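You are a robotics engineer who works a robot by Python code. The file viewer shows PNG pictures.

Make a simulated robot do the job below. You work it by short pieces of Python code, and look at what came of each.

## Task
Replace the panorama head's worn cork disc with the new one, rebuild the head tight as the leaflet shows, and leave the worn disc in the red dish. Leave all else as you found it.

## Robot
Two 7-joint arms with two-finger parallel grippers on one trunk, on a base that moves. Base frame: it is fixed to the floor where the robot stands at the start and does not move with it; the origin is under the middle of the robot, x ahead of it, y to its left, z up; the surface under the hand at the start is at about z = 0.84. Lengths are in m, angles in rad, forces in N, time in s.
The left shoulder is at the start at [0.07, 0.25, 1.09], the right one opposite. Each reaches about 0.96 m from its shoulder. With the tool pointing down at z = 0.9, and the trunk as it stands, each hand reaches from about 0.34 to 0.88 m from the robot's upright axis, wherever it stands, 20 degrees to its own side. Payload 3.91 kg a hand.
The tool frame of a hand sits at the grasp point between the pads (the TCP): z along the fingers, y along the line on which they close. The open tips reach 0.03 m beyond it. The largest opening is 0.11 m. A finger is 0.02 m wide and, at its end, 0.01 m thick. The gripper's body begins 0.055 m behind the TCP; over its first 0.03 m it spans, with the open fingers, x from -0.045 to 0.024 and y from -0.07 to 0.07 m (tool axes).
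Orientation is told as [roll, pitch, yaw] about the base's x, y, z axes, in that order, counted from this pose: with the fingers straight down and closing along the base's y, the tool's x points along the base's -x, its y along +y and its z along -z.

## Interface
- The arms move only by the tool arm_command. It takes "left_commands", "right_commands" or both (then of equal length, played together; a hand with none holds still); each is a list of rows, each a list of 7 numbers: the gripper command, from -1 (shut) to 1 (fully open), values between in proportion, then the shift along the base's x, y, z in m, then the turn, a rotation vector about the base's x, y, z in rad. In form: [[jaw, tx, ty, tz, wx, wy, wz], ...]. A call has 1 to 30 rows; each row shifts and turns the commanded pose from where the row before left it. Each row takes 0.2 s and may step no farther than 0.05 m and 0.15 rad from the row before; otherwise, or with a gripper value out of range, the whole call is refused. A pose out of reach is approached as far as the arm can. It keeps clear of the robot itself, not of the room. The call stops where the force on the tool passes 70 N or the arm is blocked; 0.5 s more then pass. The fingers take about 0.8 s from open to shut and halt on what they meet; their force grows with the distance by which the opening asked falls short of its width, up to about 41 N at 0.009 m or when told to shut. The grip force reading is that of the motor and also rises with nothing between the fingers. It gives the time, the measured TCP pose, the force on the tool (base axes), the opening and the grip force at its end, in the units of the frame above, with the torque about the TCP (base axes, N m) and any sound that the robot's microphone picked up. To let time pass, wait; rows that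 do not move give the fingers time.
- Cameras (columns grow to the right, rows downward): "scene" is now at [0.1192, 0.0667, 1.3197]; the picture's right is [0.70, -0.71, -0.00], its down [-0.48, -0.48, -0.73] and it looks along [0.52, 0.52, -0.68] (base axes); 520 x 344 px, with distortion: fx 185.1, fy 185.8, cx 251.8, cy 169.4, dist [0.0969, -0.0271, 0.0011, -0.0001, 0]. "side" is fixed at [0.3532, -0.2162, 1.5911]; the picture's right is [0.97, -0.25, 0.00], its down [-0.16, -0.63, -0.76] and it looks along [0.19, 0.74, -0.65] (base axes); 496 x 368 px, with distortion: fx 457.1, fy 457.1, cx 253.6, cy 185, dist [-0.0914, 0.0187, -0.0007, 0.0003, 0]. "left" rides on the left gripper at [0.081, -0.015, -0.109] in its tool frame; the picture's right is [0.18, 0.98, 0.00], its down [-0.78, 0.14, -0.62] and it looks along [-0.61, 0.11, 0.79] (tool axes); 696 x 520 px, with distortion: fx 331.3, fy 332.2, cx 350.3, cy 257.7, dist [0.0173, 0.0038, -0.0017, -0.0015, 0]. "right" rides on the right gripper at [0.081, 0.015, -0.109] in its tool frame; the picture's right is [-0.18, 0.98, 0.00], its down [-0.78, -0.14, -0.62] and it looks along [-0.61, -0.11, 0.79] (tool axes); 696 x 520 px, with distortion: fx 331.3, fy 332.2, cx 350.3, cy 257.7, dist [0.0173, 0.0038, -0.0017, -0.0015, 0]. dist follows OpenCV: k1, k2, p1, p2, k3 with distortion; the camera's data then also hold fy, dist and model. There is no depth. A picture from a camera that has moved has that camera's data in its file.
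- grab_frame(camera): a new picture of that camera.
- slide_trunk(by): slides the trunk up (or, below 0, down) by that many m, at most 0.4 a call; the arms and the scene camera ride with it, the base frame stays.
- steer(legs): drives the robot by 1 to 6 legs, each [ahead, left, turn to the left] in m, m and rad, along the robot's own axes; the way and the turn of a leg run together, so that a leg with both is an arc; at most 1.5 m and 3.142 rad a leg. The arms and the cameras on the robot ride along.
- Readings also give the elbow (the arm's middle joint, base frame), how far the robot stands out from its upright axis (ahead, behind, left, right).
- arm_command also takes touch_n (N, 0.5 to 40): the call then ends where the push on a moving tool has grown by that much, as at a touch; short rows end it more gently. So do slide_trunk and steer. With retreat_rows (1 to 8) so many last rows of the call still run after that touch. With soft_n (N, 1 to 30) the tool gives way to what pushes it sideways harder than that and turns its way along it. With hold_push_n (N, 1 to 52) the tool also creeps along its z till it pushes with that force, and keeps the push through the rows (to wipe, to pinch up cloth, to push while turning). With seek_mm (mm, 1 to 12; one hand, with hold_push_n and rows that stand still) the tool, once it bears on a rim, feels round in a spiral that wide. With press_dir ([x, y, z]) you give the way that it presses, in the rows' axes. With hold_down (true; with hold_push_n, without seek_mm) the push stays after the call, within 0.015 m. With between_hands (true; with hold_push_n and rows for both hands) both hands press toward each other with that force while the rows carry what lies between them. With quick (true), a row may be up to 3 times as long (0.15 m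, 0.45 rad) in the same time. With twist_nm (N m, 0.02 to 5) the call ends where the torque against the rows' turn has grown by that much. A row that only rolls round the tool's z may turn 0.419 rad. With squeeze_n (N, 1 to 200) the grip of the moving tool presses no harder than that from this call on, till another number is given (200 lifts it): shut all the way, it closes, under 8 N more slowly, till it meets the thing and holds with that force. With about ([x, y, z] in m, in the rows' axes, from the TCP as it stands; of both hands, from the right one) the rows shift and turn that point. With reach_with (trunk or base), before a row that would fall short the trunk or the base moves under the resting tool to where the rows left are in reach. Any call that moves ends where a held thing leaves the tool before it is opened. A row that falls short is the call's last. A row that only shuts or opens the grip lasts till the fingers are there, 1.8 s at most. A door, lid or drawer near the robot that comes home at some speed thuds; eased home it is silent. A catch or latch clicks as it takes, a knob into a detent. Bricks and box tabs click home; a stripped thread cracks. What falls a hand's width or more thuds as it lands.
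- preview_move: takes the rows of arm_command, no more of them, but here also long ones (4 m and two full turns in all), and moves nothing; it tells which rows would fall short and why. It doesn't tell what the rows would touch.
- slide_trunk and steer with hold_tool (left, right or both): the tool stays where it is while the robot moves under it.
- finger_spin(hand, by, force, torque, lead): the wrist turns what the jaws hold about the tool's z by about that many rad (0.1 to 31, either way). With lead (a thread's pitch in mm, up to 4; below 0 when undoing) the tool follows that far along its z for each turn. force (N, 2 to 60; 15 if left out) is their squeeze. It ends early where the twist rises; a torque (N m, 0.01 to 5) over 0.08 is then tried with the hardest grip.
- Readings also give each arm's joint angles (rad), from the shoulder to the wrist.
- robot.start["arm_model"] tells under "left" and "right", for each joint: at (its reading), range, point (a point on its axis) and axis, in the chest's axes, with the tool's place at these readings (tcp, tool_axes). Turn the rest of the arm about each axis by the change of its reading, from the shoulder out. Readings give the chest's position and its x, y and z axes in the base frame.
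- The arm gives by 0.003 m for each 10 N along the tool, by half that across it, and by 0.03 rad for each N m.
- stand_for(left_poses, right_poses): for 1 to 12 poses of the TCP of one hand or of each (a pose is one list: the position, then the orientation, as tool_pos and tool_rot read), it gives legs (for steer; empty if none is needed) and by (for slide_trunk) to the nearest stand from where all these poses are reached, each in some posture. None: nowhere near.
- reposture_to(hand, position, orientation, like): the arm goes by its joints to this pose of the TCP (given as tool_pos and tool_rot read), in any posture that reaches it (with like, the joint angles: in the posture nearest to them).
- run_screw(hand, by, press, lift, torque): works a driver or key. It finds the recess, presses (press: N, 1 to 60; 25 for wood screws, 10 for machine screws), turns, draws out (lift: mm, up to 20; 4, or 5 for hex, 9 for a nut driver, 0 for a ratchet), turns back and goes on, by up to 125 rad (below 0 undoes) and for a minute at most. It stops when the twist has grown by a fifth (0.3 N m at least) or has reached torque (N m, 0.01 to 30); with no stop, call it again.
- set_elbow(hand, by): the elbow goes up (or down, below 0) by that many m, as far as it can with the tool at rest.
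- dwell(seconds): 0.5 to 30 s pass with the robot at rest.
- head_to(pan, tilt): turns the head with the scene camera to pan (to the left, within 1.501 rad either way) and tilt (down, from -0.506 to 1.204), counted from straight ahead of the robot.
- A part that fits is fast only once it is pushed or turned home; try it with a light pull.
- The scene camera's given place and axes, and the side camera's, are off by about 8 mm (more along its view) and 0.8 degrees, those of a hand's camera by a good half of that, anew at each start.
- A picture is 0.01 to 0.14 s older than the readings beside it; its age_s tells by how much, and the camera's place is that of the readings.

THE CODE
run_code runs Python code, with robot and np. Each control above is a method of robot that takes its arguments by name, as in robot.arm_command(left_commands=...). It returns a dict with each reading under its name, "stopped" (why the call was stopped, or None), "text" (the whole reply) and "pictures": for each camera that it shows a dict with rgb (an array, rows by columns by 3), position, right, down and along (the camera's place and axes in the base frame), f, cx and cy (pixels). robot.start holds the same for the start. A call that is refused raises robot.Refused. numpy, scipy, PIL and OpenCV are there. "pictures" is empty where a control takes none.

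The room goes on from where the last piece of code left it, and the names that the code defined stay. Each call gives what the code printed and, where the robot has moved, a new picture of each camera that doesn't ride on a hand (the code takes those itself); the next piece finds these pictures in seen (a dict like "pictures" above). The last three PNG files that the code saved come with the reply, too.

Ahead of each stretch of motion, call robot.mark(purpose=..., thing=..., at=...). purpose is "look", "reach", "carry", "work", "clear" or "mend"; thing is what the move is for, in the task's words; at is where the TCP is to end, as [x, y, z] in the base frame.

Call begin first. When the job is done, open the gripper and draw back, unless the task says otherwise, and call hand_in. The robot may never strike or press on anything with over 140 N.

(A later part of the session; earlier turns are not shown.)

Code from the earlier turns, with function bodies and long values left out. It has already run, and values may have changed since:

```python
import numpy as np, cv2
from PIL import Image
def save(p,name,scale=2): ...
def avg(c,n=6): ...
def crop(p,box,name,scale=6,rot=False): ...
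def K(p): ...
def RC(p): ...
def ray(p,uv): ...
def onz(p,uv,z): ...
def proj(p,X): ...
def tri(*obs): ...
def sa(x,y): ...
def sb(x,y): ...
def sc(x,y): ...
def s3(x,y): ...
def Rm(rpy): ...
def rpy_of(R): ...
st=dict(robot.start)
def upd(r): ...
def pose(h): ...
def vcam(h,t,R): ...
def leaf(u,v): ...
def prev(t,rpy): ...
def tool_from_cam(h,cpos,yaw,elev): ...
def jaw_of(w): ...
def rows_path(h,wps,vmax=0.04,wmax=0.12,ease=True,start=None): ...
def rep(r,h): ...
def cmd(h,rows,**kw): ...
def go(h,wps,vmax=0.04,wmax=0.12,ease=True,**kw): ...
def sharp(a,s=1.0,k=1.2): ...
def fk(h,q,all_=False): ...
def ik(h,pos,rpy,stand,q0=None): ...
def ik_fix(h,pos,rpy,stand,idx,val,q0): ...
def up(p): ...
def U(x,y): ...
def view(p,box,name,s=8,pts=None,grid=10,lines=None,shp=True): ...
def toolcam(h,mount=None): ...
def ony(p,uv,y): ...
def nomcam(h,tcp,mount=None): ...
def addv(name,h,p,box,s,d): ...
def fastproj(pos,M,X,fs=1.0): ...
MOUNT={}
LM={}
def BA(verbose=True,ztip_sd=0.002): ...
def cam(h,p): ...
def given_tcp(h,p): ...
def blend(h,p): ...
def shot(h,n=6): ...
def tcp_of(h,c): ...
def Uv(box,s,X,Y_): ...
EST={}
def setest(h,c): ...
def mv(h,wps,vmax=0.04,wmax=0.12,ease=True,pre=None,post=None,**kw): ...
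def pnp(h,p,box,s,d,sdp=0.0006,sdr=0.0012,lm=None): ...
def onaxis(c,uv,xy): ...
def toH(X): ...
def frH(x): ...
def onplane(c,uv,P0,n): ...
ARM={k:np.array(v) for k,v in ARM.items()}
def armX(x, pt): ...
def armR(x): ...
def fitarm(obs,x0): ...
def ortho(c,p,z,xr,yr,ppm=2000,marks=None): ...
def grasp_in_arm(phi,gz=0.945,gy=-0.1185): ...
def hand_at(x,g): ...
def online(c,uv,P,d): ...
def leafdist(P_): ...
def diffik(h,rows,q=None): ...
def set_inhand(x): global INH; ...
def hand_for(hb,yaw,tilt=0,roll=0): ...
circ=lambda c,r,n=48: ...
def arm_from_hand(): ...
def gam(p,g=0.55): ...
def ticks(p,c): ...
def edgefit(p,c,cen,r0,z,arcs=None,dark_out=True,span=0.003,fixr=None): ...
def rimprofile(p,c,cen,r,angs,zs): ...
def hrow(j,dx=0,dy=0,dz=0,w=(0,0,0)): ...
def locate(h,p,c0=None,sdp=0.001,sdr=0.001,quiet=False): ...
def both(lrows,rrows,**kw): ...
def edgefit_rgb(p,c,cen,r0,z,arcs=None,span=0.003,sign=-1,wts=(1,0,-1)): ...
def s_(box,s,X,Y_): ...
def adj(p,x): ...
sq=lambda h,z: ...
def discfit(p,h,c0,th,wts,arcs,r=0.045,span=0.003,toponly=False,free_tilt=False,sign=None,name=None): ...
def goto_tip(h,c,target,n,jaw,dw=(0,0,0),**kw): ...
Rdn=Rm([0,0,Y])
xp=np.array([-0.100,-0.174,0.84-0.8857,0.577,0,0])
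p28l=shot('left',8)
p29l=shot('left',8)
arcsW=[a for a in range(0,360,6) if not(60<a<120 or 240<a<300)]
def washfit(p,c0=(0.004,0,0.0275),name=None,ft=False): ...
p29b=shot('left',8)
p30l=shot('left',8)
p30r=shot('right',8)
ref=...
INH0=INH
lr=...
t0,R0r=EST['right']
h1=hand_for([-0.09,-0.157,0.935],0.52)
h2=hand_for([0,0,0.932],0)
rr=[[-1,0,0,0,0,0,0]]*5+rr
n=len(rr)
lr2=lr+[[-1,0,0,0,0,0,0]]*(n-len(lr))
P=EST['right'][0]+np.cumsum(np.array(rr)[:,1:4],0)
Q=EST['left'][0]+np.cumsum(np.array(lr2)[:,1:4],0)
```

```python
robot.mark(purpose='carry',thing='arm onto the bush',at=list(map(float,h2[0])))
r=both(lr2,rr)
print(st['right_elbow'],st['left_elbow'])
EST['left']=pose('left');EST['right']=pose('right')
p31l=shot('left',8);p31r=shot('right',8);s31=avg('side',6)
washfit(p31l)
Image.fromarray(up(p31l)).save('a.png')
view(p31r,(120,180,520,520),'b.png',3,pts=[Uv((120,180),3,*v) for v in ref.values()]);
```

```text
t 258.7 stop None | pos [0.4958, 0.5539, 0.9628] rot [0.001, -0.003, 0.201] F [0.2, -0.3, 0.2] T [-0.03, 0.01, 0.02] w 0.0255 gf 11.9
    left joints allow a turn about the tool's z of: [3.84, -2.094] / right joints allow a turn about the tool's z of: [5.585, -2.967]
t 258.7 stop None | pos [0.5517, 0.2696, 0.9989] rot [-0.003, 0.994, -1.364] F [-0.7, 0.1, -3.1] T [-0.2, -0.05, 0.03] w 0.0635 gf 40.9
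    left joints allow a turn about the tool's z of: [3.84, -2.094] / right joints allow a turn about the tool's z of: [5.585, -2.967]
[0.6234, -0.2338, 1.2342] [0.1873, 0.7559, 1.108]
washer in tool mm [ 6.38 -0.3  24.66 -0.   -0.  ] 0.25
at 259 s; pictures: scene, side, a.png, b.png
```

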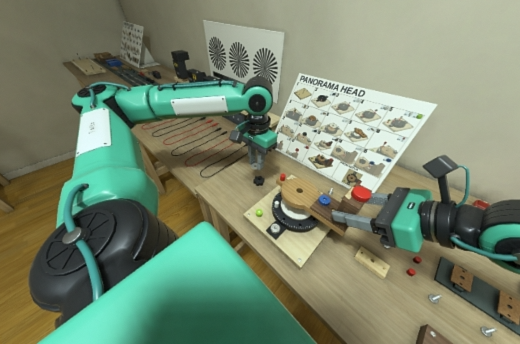

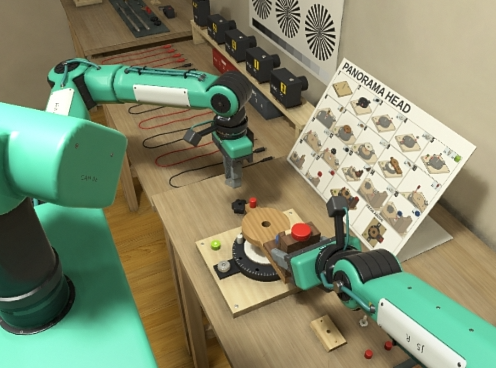

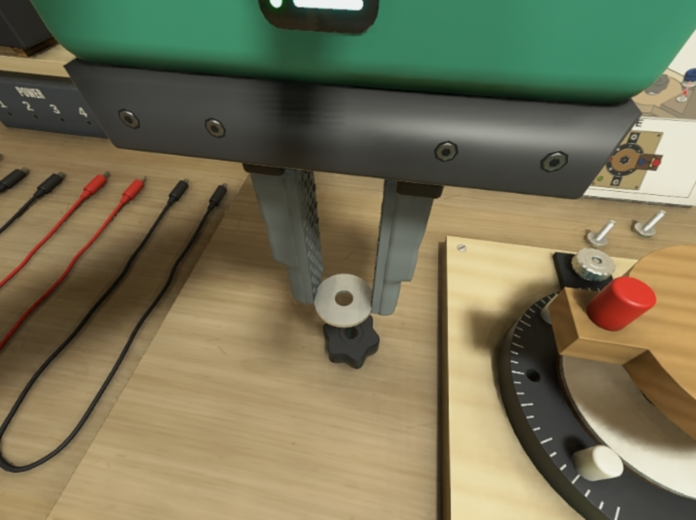

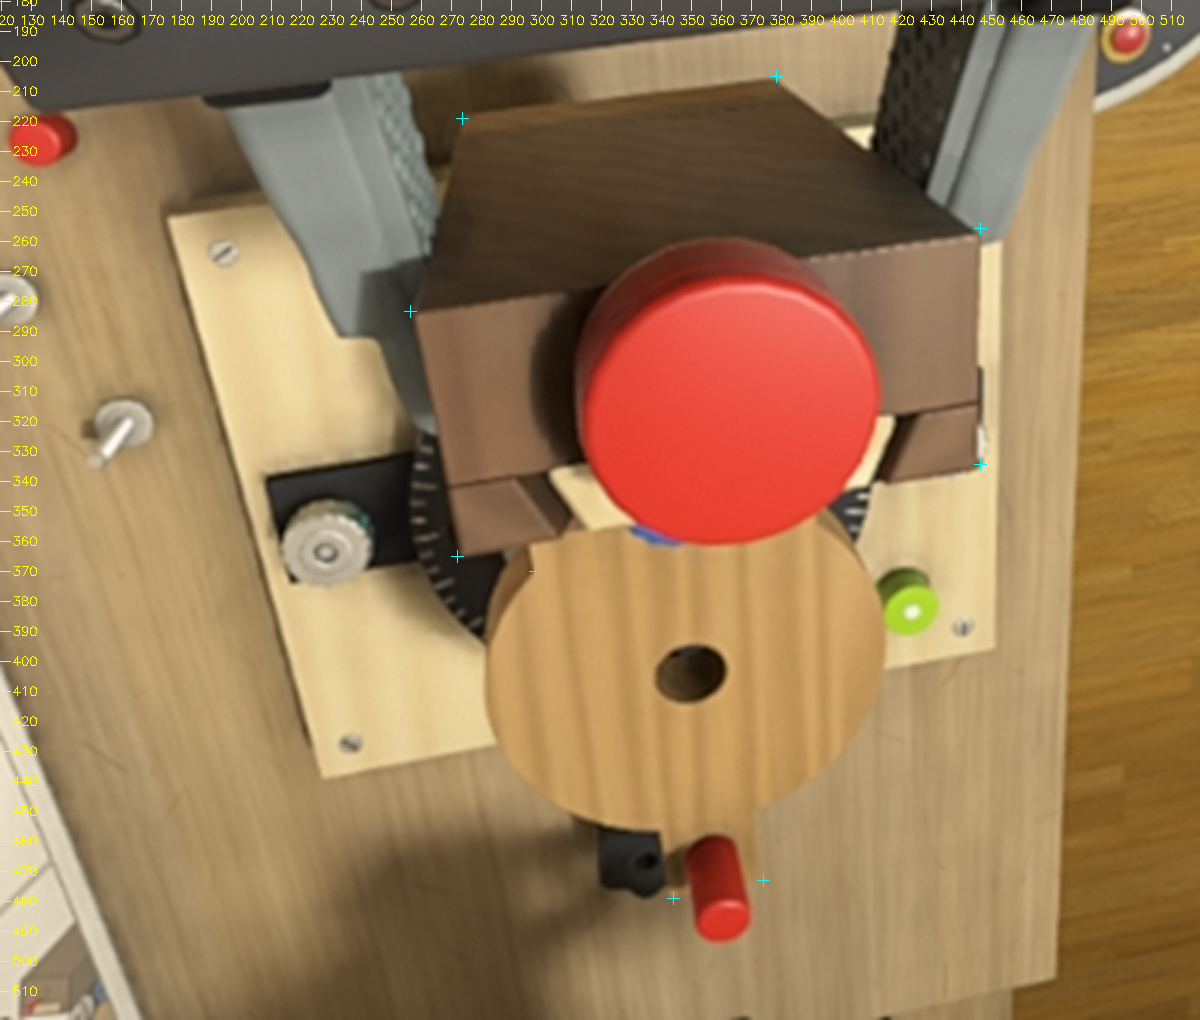

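```python
print({k:toH(v).round(4).tolist() for k,v in LM.items()})
c31l=locate('left',p31l)
c31r0=cam('right',p31r)
ks=[k for k in LM if k.startswith(('scr','c','nut','green'))]
view(p31r,(160,220,480,500),'b.png',4,pts=[proj(c31r0,LM[k])[0] for k in ks]);
xa=np.array([0,0,0.932-0.8857,0,0,0])
view(p31l,(480,220,696,500),'a.png',5,pts=[proj(c31l,armX(xa,ARM[k]))[0] for k in ['tail','tailB','tailbot','tailbotB','tailj','pin']]+[proj(c31l,LM[k])[0] for k in ['h90','stopF','nutB']]);
b=np.hstack([view(p30l,(290,250,400,350),None,6),view(p31l,(290,250,400,350),None,6)]);Image.fromarray(b).save('c.png')
```

```text
{'aTL': [0.2404, -0.0373, 0.8994], 'agreen': [0.2187, -0.0445, 0.8612], 'aknob': [0.2281, -0.0588, 0.8772], 'anut': [0.2383, -0.0589, 0.8945], 'apin': [0.2285, -0.0468, 0.876], 'ared': [0.2285, -0.0849, 0.8769], 'blue': [0.0002, -0.0659, 0.9245], 'cBL': [0.1195, 0.0993, 0.8586], 'cBR': [0.1192, -0.0999, 0.8586], 'dowel': [-0.0002, -0.0917, 0.9083], 'footB': [0.0317, -0.0503, 0.9086], 'footF': [-0.0318, -0.0502, 0.9085], 'green': [-0.0847, 0.068, 0.8687], 'h180': [-0.0579, 0.0001, 0.8785], 'h225': [-0.041, -0.0408, 0.8785], 'junc': [-0.032, -0.0353, 0.9009], 'knob': [-0.0, -0.0001, 0.9231], 'l17': [0.2283, 0.1577, 0.8802], 'lBR': [0.2116, -0.1333, 0.8459], 'lgreen': [0.2279, 0.0889, 0.8761], 'li17': [0.2418, 0.1259, 0.9017], 'nutB': [0.0944, -0.0, 0.8782], 'pin': [0.0006, 0.0581, 0.9175], 'scrBL': [0.1075, 0.0877, 0.8587], 'scrBR': [0.1073, -0.0877, 0.8586], 'stopB': [0.0411, 0.0408, 0.8956], 'stopF': [-0.0408, 0.0409, 0.8956], 'stud': [-0.0001, -0.0, 0.9201], 'tail': [-0.0117, 0.0695, 0.9009], 'cFL': [-0.1196, 0.0998, 0.8585], 'nutF': [-0.0946, 0.0001, 0.8782], 'scrFL': [-0.1075, 0.0879, 0.8587], 'h270': [-0.0002, -0.0579, 0.8785], 'studtip': [-0.0, -0.0001, 0.9181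], 'tpin': [-0.0331, 0.0307, 0.9459], 'ttail': [-0.0522, 0.0357, 0.9315], 'ttailB': [-0.0352, 0.0522, 0.9331], 'ttailbot': [-0.0547, 0.0396, 0.9172], 'ttailj': [-0.0363, 0.0211, 0.921], 'washer': [0.0002, -0.0006, 0.9168], 'scrFR': [-0.1076, -0.0875, 0.8587], 'cFR': [-0.1192, -0.0995, 0.8587], 'h0': [0.0578, -0.0, 0.8785], 'h90': [0.0, 0.0578, 0.8785], 'h315': [0.0409, -0.0409, 0.8785]}
ticks 17 19 rms 0.3 d [-0.7 -0.3  0.1 -0.1  0.1  0.3] tcp [0.4956 0.5537 0.9624] [-0.0001 -0.0021  0.2017] tip in head mm [  0.46 164.97  54.05]
at 259 s; pictures: b.png, a.png, c.png
```

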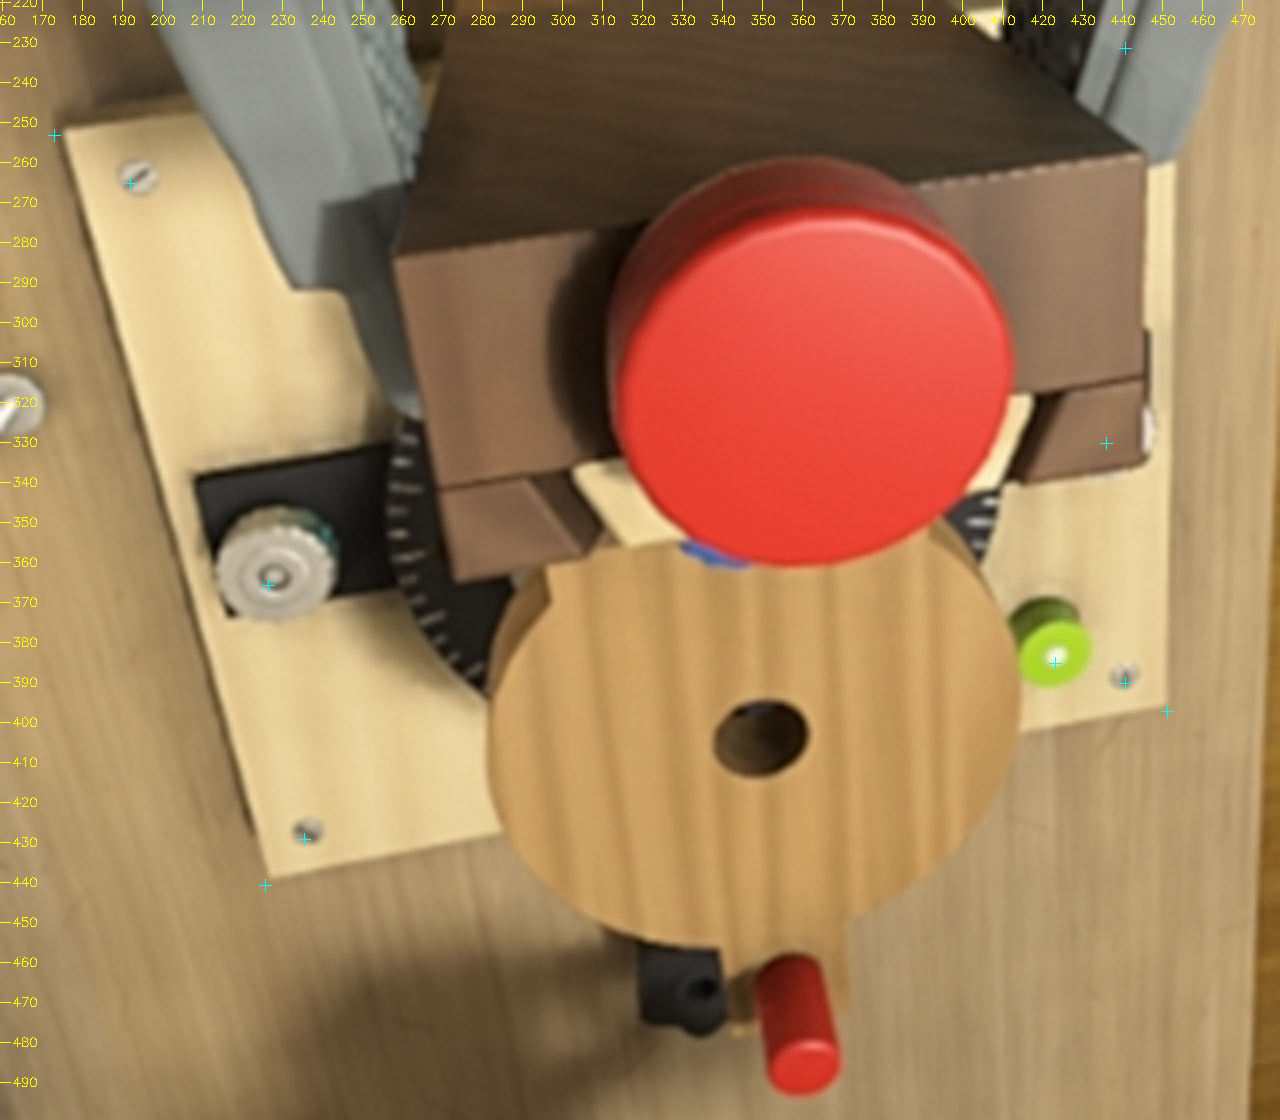

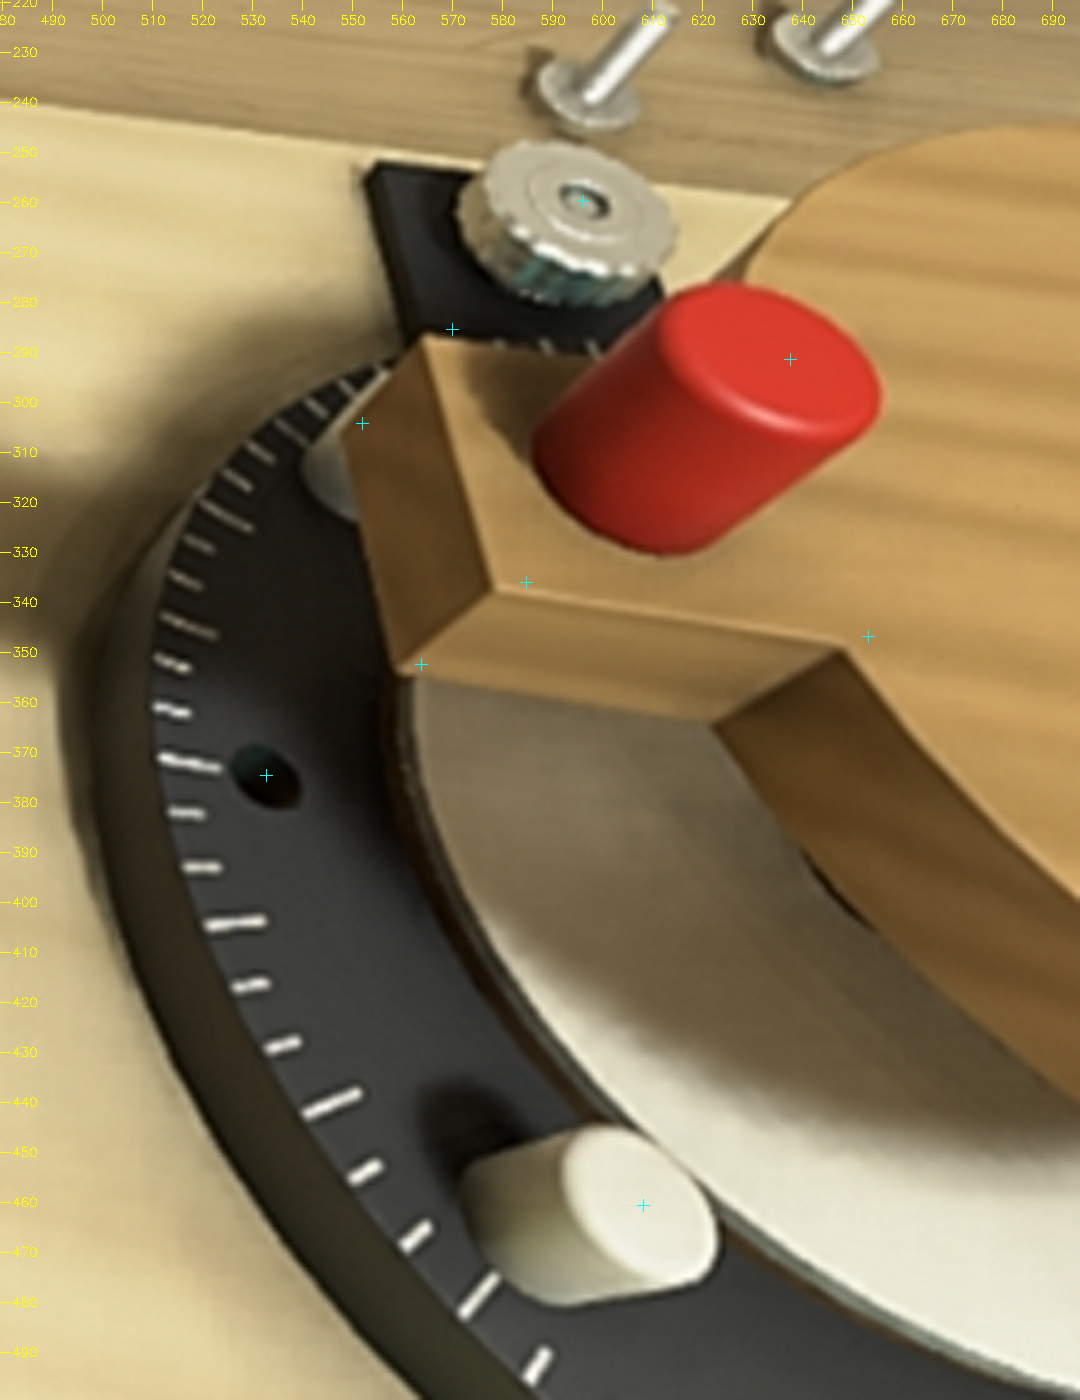

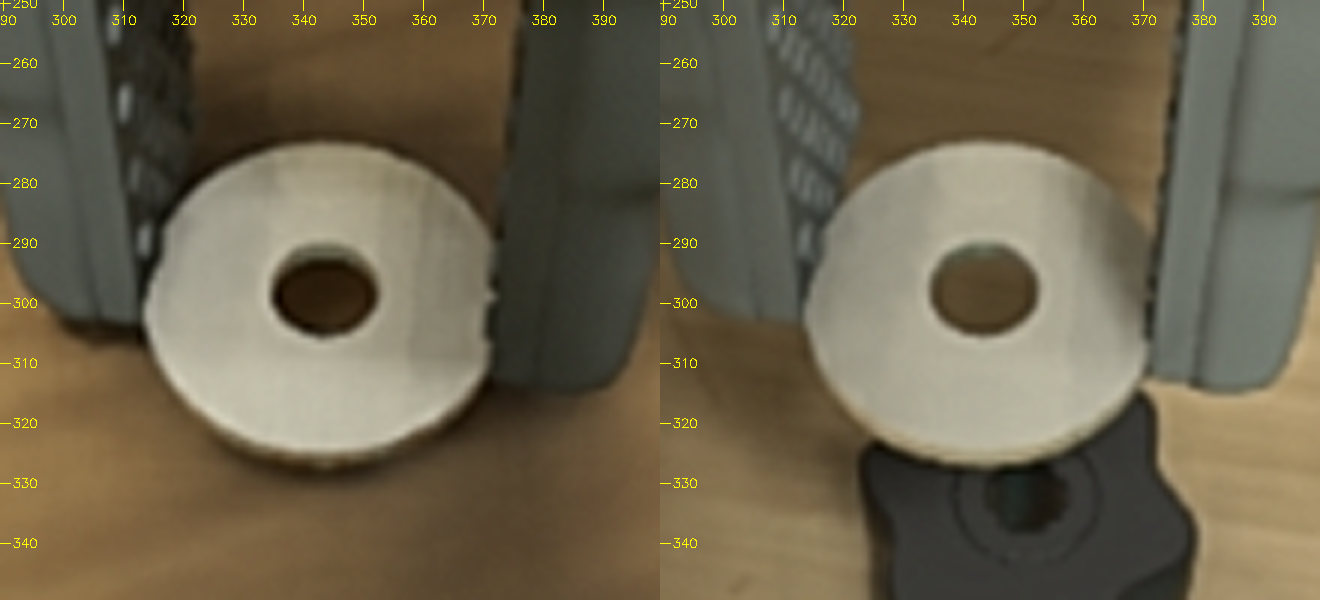

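```python
B=(160,220);c31r=pnp('right',p31r,B,4,{'scrBR':(138,177),'cBR':(64,129),'nutB':(274,575),'scrBL':(308,831),'cBL':(271,878),'green':(1056,655),'scrFL':(1124,676),'cFL':(1165,705)},sdp=0.001,sdr=0.003)
ARM['hole']=np.array([0,0,0.9013])
obs=[(c31r,k,Uv(B,4,*v),1) for k,v in {'topOutB':(394,256),'topOutF':(1144,152),'topInB':(455,582),'topInF':(1143,466),'juncB':(552,600),'hole':(762,738),'tailB':(733,1037)}.items()]
BL=(480,220)
obs+=[(c31l,k,Uv(BL,5,*v),1) for k,v in {'tail':(495,590),'tailB':(425,336),'tailbot':(395,671),'tailj':(843,649)}.items()]
x31=fitarm(obs,xa)
print('hole bottom',toH(armX(x31,(0,0,.8857))),'pin hole',toH(armX(x31,(0,.058,.8857))))
print(edgefit(p31r,c31r,toH(armX(x31,ARM['hole'])),0.0085,armX(x31,ARM['hole'])[2],dark_out=False,span=0.002))
setest('right',c31r);set_inhand(x31);print(INH,INH0)
```

```text
pnp d [ 1.1  0.7  2.3 -0.5  0.9  1.5] res [-0.1  0.   0.4 -0.1 -0.1 -0.4 -0.2  0.   0.4  0.5  0.2 -0.2 -0.1 -0.2 -0.4  0.2] tcp [0.5528 0.2699 1.0007] [-0.0055  0.9939 -1.366 ]
arm [-0.0014  0.0024  0.0468 -0.0022 -0.0068  0.0054]
{'topOutB': [1.2, -0.7], 'topOutF': [-1.4, 0.0], 'topInB': [0.6, 1.1], 'topInF': [-0.7, 0.7], 'juncB': [0.1, -0.6], 'hole': [0.1, -0.1], 'tailB': [0.2, -0.3], 'tail': [-0.1, -0.2], 'tailbot': [0.1, -0.6], 'tailj': [0.7, 0.6]}
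hole bottom [-0.0015  0.0024  0.9325] pin hole [-0.0014  0.0604  0.9321]
(array([-1.31,  2.64,  8.4 ]), np.float64(0.08))
(array([ 0.0004, -0.1274,  0.0674]), array([[-0.0062,  1.    , -0.0052],
       [ 0.5397,  0.0078,  0.8418],
       [ 0.8418,  0.0024, -0.5397]])) (array([ 0.0002, -0.1266,  0.0663]), array([[-0.0033,  1.    , -0.0009],
       [ 0.5403,  0.0026,  0.8415],
       [ 0.8415,  0.0023, -0.5403]]))
at 259 s; pictures: none, as the robot has not moved
```

```python
robot.mark(purpose='carry',thing='arm onto the bush',at=list(map(float,hand_for([0,0.0003,0.8857],0)[0])))
hA=hand_for([0,0.0003,0.921],0,tilt=-0.002,roll=0.002);hB=hand_for([0,0.0003,0.903],0,tilt=-0.002,roll=0.002)
r=mv('right',[(hA[0],hA[1],-1),(hB[0],hB[1],-1)],vmax=0.005,touch_n=4)
p32l=shot('left',8);p32r=shot('right',8);c32l=locate('left',p32l)
c32r0=cam('right',p32r)
view(p32r,(140,220,480,520),'b.png',4,pts=[proj(c32r0,LM[k])[0] for k in ks]);
xa=np.array([0,0,0.903-0.8857,0,0,0])
view(p32l,(480,220,696,500),'a.png',5,pts=[proj(c32l,armX(xa,ARM[k]))[0] for k in ['tail','tailB','tailbot','tailbotB','tailj','pin']]+[proj(c32l,LM[k])[0] for k in ['h90','stopF','nutB']]);
```

```text
t 260.7 stop None | pos [0.554, 0.2672, 0.9688] rot [0.008, 0.995, -1.358] F [0.4, -0.2, -3.5] T [-0.18, -0.02, -0.03] w 0.0635 gf 40.9
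    right joints allow a turn about the tool's z of: [5.76, -2.967]
ticks 17 20 rms 0.25 d [-0.7 -0.4 -0.  -0.1 -0.1 -0.1] tcp [0.4958 0.5537 0.9622] [-0.0002 -0.0017  0.2012] tip in head mm [  0.68 164.92  53.83]
at 261 s; pictures: scene, side, b.png, a.png
```

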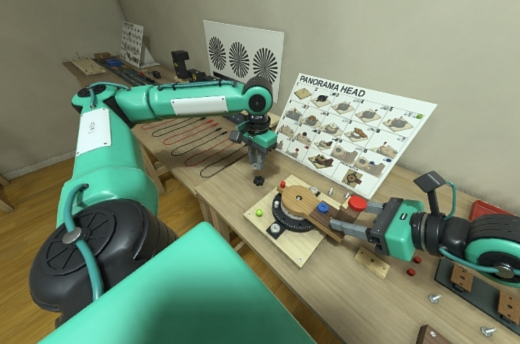

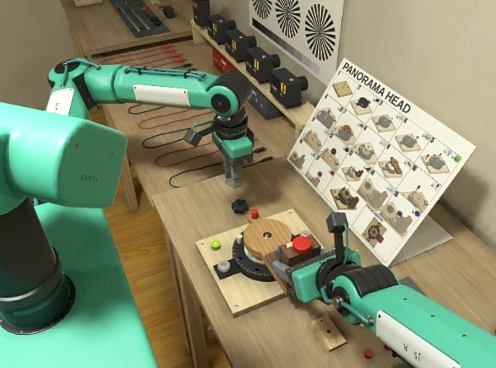

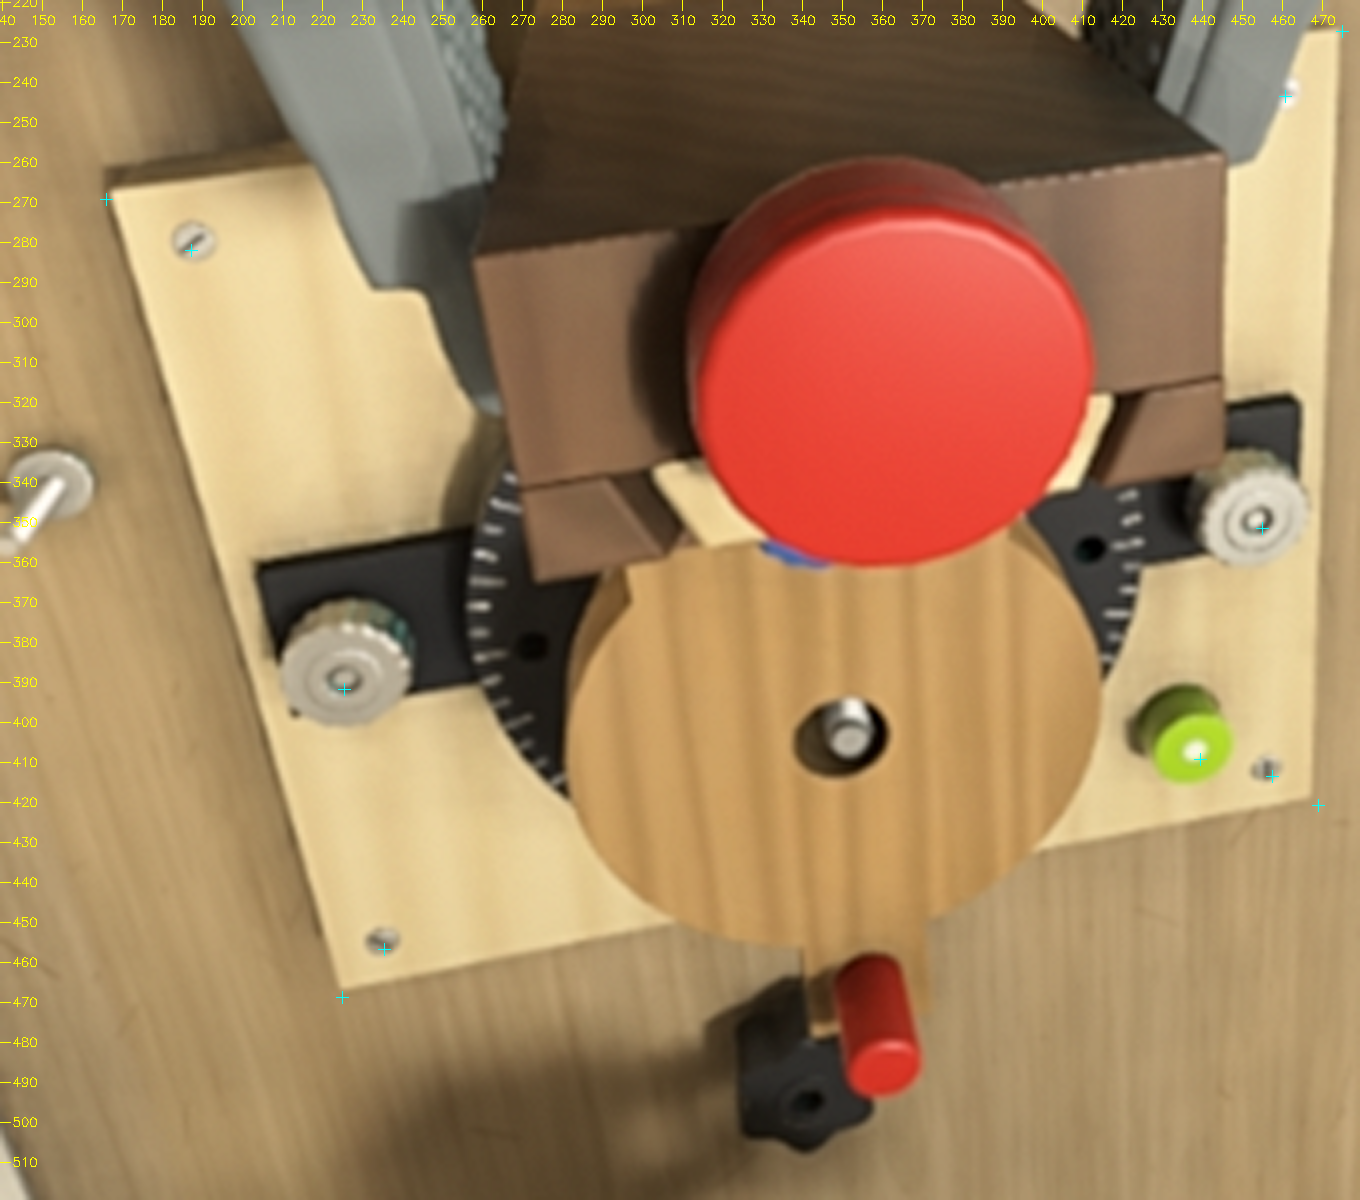

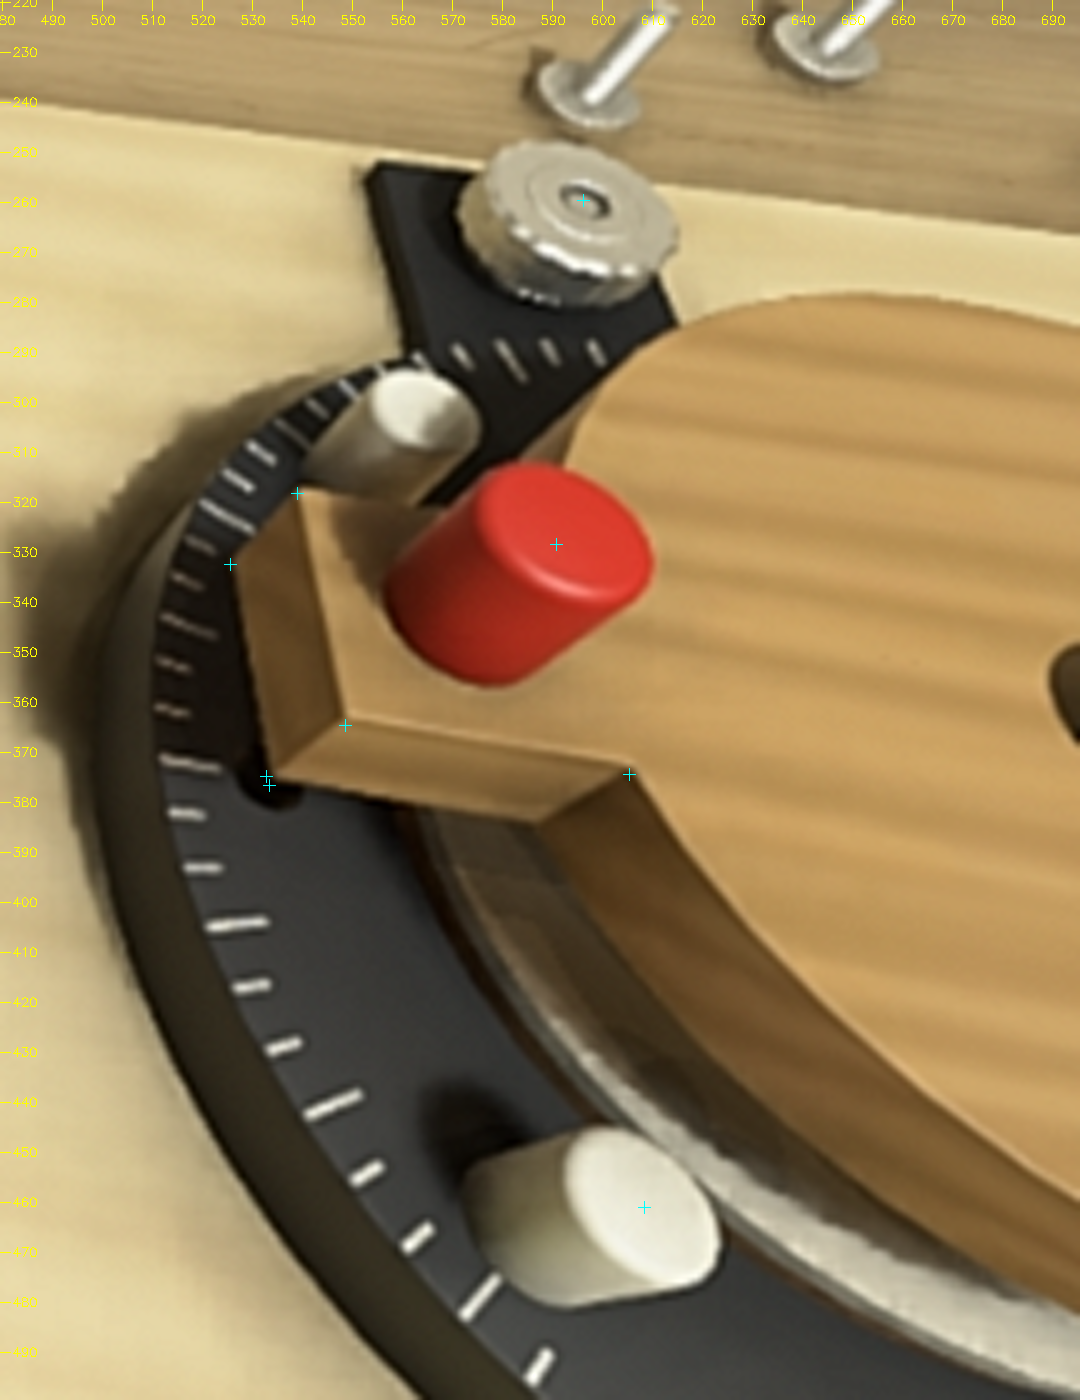

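```python
B2=(140,220);c32r=pnp('right',p32r,B2,4,{'scrBR':(194,241),'cBR':(109,190),'nutB':(344,679),'scrBL':(382,940),'cBL':(343,989),'green':(1195,750),'scrFL':(1266,769),'cFL':(1311,795),'nutF':(1257,519),'h0':(532,646),'h180':(1090,548),'studtip':(849,738)},sdp=0.001,sdr=0.003)
obsR=lambda c:[(c,k,Uv(B,4,*v),1) for k,v in {'topOutB':(394,256),'topOutF':(1144,152),'topInB':(455,582),'topInF':(1143,466),'juncB':(552,600),'hole':(762,738),'tailB':(733,1037)}.items()]
obs=obsR(c32r)+[(c32l,k,Uv(BL,5,*v),1) for k,v in {'tail':(345,715),'tailB':(299,487),'tailbot':(269,776),'tailj':(631,763)}.items()]
x32=fitarm(obs,xa)
print('hole bottom',toH(armX(x32,(0,0,.8857))),'pin hole',toH(armX(x32,(0,.058,.8857))))
print(edgefit(p32r,c32r,toH(armX(x32,ARM['hole'])),0.0085,armX(x32,ARM['hole'])[2],dark_out=False,span=0.002))
print('pin top',toH(tri([(c32l,Uv(BL,5,566,533)),(c32r,Uv(B2,4,885,1068))])) if False else '')
setest('right',c32r);set_inhand(x32);print(INH)
```

```text
pnp d [ 0.4  1.   2.  -1.   3.9  2.3] res [ 0.2 -0.1  0.1 -0.  -0.1  0.  -0.4  0.1  0.5  0.3 -0.   0.  -0.3  0.4 -0.3 -0.2 -0.  -0.2  0.  -0.1  0.1 -0.3  0.1  0. ] tcp [0.5556 0.2675 0.9707] [ 0.0011  0.9953 -1.3612]
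arm [ 0.0011 -0.0005  0.0169 -0.0022 -0.0062  0.002 ]
{'topOutB': [1.4, -0.7], 'topOutF': [-1.5, 0.2], 'topInB': [0.7, 1.0], 'topInF': [-0.8, 0.7], 'juncB': [0.1, -0.5], 'hole': [0.0, 0.1], 'tailB': [0.5, -0.1], 'tail': [0.1, -0.1], 'tailbot': [-0.1, -0.0], 'tailj': [0.9, -0.1]}
hole bottom [ 0.0011 -0.0006  0.9026] pin hole [0.0012 0.0574 0.9023]
(array([ 1.29, -0.3 ,  8.42]), np.float64(0.08))
pin top 
(array([ 0.0003, -0.1273,  0.0673]), array([[-0.006 ,  1.    , -0.0045],
       [ 0.5391,  0.007 ,  0.8422],
       [ 0.8422,  0.0026, -0.5391]]))
at 261 s; pictures: none, as the robot has not moved
```

```python
rows=[hrow(-1,-0.0008,0.0006,-0.0008),hrow(-1,-0.0002,0.0001,-0.0014),hrow(-1,0,0,-0.0015),hrow(-1,0,0,-0.002),hrow(-1,0,0,-0.0018)]
r=cmd('right',rows,touch_n=4)
p33l=shot('left',8);p33r=shot('right',8);c33l=locate('left',p33l)
c33r0=cam('right',p33r)
view(p33r,(140,220,500,520),'b.png',4,pts=[proj(c33r0,LM[k])[0] for k in ks]);
xa=np.array([0,0,0.895-0.8857,0,0,0])
view(p33l,(480,220,696,500),'a.png',5,pts=[proj(c33l,armX(xa,ARM[k]))[0] for k in ['tail','tailB','tailbot','tailbotB','tailj','pin']]+[proj(c33l,LM[k])[0] for k in ['h90','stopF','nutB']]);
```

```text
t 262.3 stop stopped in row 5 (right hand): the force on the tool changed by as much as was asked; the commanded pose now lies on the row's line, as far along as the tool got | pos [0.5536, 0.2665, 0.9639] rot [0.006, 1.003, -1.357] F [0.4, -0.8, -3.8] T [-0.16, -0.03, -0.02] w 0.0635 gf 41.3
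    right joints allow a turn about the tool's z of: [5.76, -2.967] / stopped in row 5 (right hand): the force on the tool changed by as much as was asked; the commanded pose now lies on the row's line, as far along as the tool got
ticks 16 17 rms 0.25 d [-0.7 -0.3  0.2 -0.1  0.   0.5] tcp [0.4956 0.554  0.9623] [-0.0003 -0.0015  0.202 ] tip in head mm [  0.55 165.26  53.94]
at 262 s; pictures: scene, side, b.png, a.png
```

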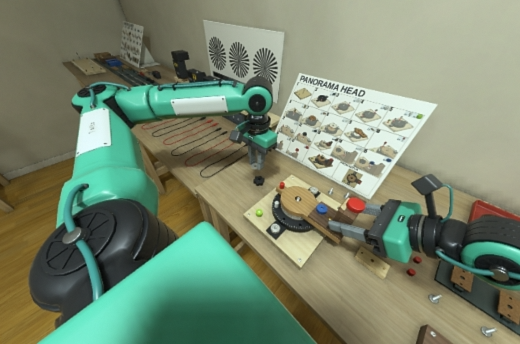

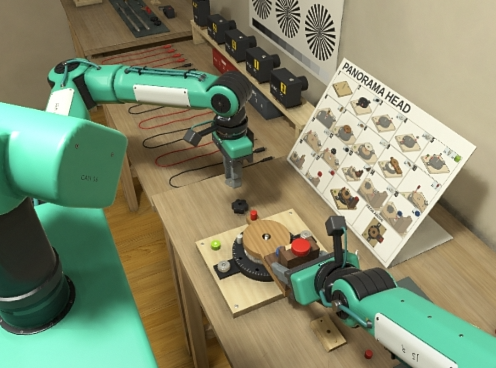

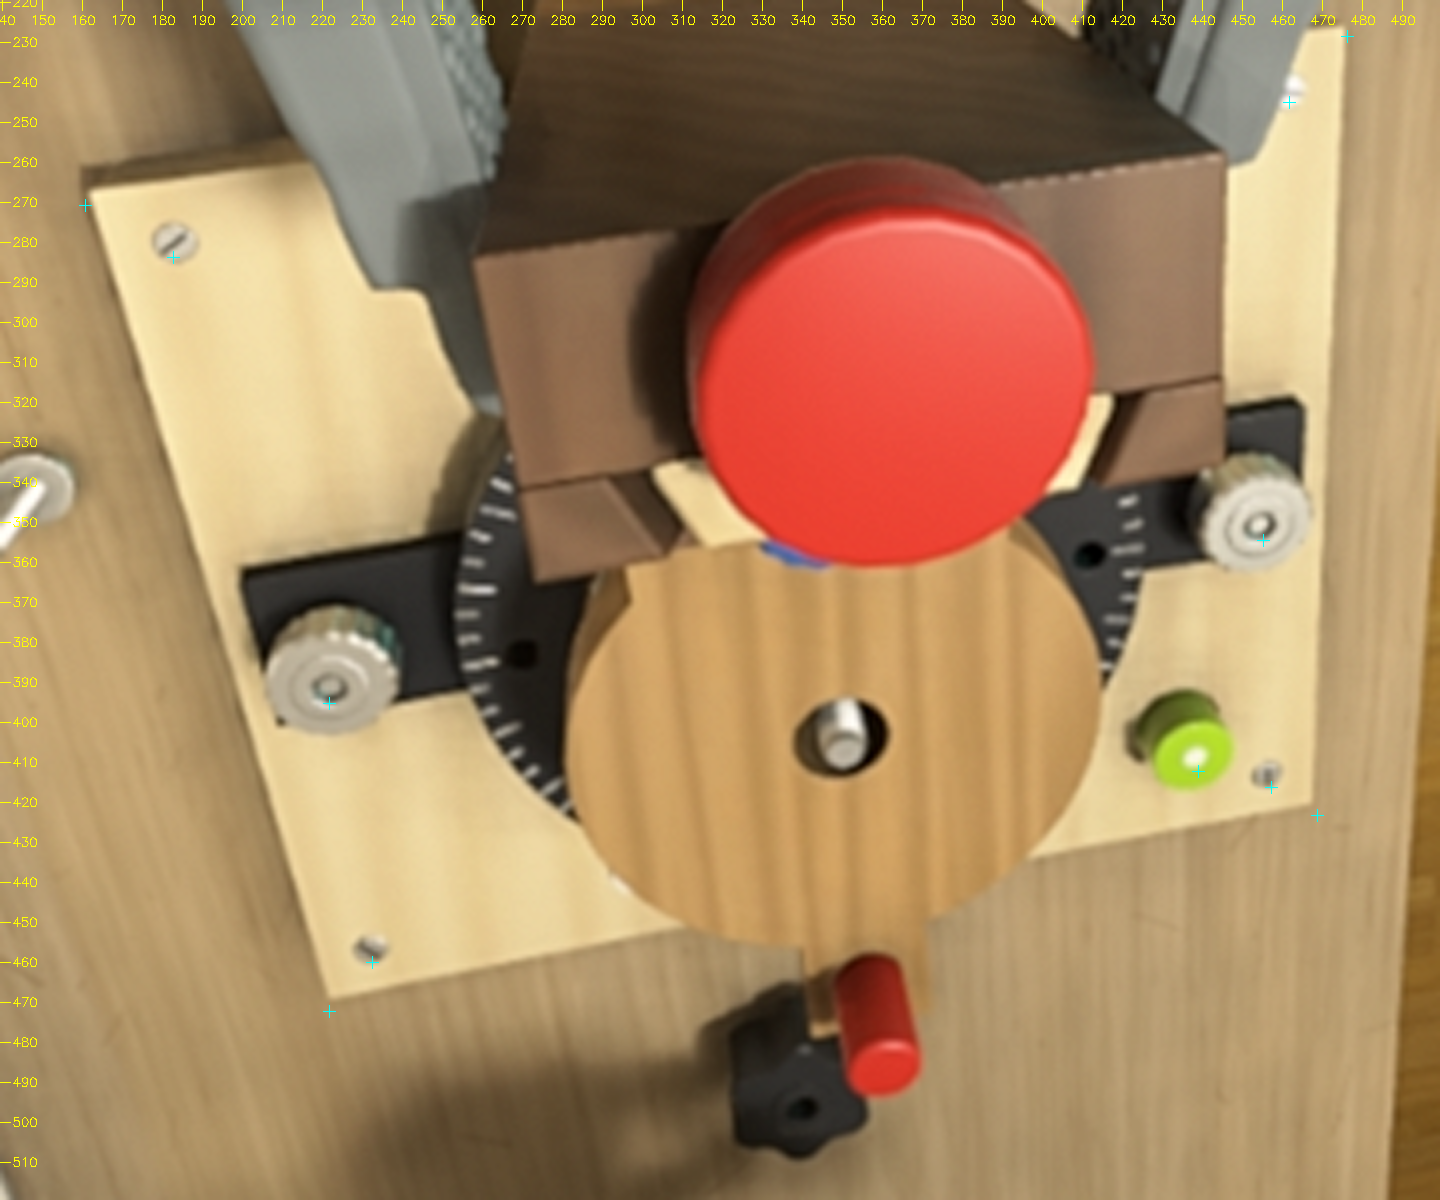

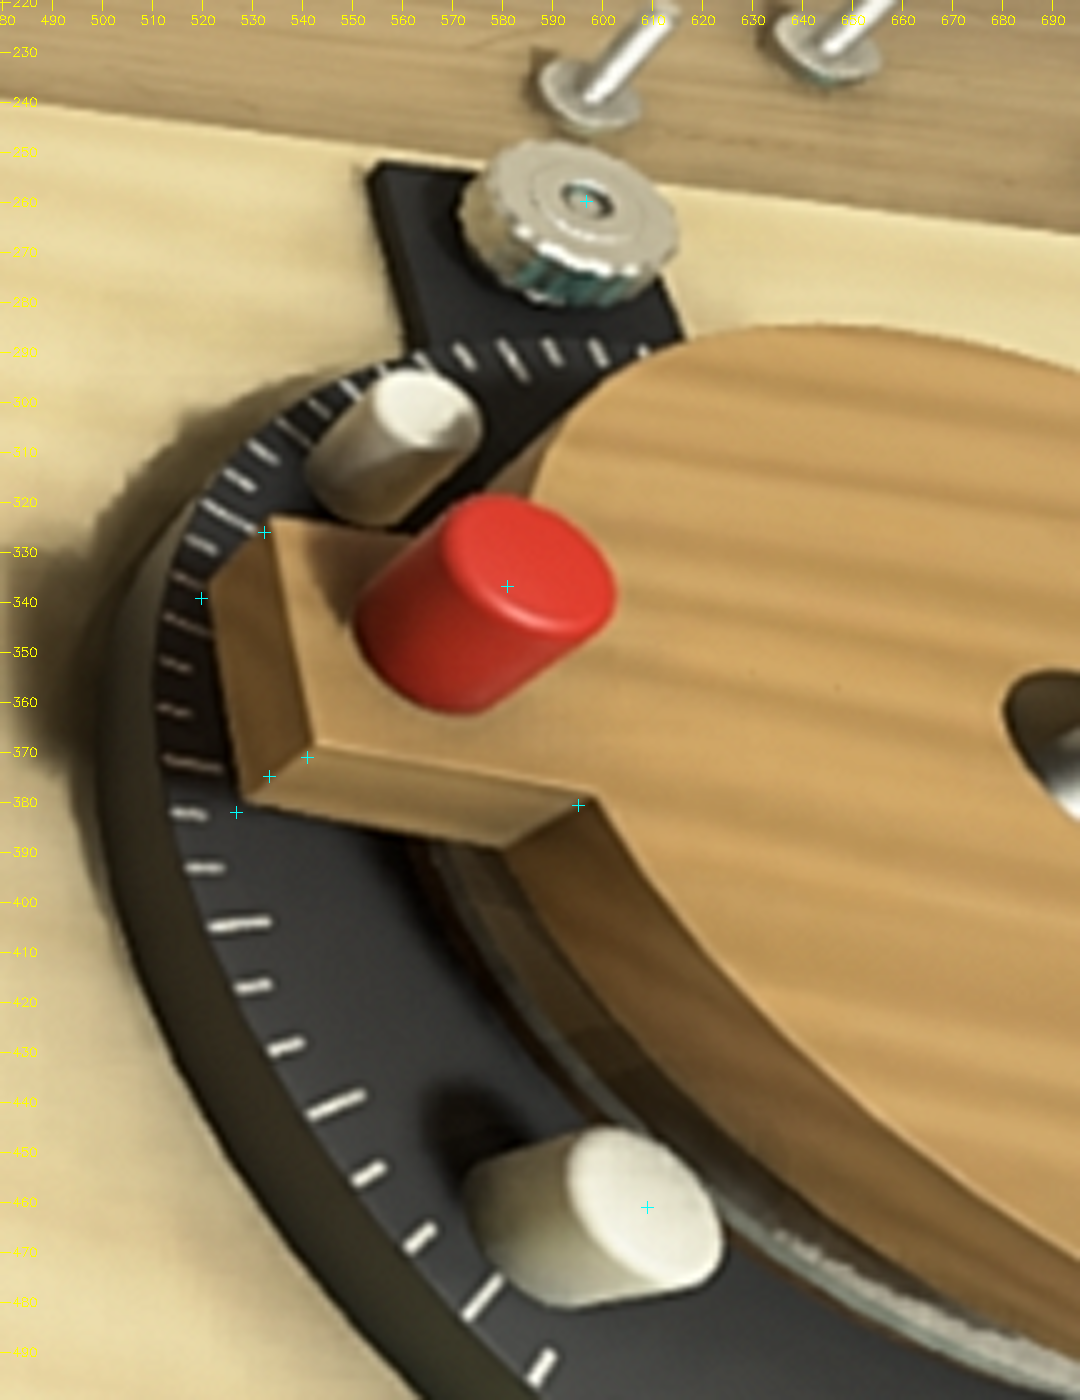

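```python
c33r=pnp('right',p33r,B2,4,{'scrBR':(175,242),'cBR':(89,190),'nutB':(330,686),'scrBL':(371,947),'cBL':(331,998),'green':(1195,757),'scrFL':(1267,773),'cFL':(1312,801),'nutF':(1259,524),'h0':(522,654),'h180':(1090,553),'studtip':(845,749)},sdp=0.001,sdr=0.003)
obs=obsR(c33r)+[(c33l,k,Uv(BL,5,*v),1) for k,v in {'tail':(316,745),'tailB':(273,518),'tailbot':(243,801),'tailj':(595,795)}.items()]
x33=fitarm(obs,xa)
print('hole bottom',toH(armX(x33,(0,0,.8857))),'pin hole',toH(armX(x33,(0,.058,.8857))))
setest('right',c33r);set_inhand(x33);print(INH)
```

```text
pnp d [ 0.3  2.2  2.3 -0.5  3.3  1.1] res [-0.  -0.   0.2  0.1 -0.2 -0.2 -0.4 -0.2  0.4  0.5 -0.   0.3 -0.1  0.1 -0.2  0.  -0.1 -0.2  0.   0.   0.1 -0.4  0.2 -0.1] tcp [0.5543 0.2684 0.9657] [-0.0009  1.0027 -1.3618]
arm [-0.0004  0.001   0.0129  0.      0.0006  0.0033]
{'topOutB': [1.5, -0.8], 'topOutF': [-1.5, 0.3], 'topInB': [0.6, 1.0], 'topInF': [-0.8, 0.8], 'juncB': [-0.1, -0.4], 'hole': [-0.2, 0.2], 'tailB': [0.6, 0.2], 'tail': [0.1, 0.0], 'tailbot': [0.1, -0.3], 'tailj': [0.7, 0.4]}
hole bottom [-0.0004  0.001   0.8986] pin hole [-0.0004  0.059   0.8986]
(array([ 0.0003, -0.1273,  0.0672]), array([[-0.0056,  1.    , -0.0035],
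       [ 0.5386,  0.0059,  0.8426],
       [ 0.8426,  0.0028, -0.5386]]))
at 262 s; pictures: none, as the robot has not moved
```

```python
rows=[hrow(-1,0.0002,-0.0004,-0.0005),hrow(-1,0,0,-0.0012),hrow(-1,0,0,-0.0015),hrow(-1,0,0,-0.002),hrow(-1,0,0,-0.002),hrow(-1,0,0,-0.002),hrow(-1,0,0,-0.0015),hrow(-1,0,0,-0.0012)]
r=cmd('right',rows,touch_n=5)
p34l=shot('left',8);p34r=shot('right',8);c34l=locate('left',p34l)
c34r0=cam('right',p34r)
view(p34r,(140,220,500,520),'b.png',4,pts=[proj(c34r0,LM[k])[0] for k in ks]);
xa=np.array([0,0,0,0,0,0.])
view(p34l,(480,220,696,500),'a.png',5,pts=[proj(c34l,armX(xa,ARM[k]))[0] for k in ['tail','tailB','tailbot','tailbotB','tailj','pin']]+[proj(c34l,LM[k])[0] for k in ['h90','stopF','nutB']]);
```

```text
t 264.3 stop None | pos [0.5556, 0.2665, 0.9516] rot [0.006, 1.004, -1.359] F [-0.1, -0.4, -3.2] T [-0.19, -0.02, 0.01] w 0.0635 gf 41.0
    right joints allow a turn about the tool's z of: [5.76, -4.363]
ticks 16 16 rms 0.22 d [-0.8 -0.2  0.3 -0.1  0.   0.5] tcp [0.4956 0.5538 0.9625] [-0.0001 -0.0015  0.2019] tip in head mm [  0.54 165.04  54.14]
at 264 s; pictures: scene, side, b.png, a.png
```

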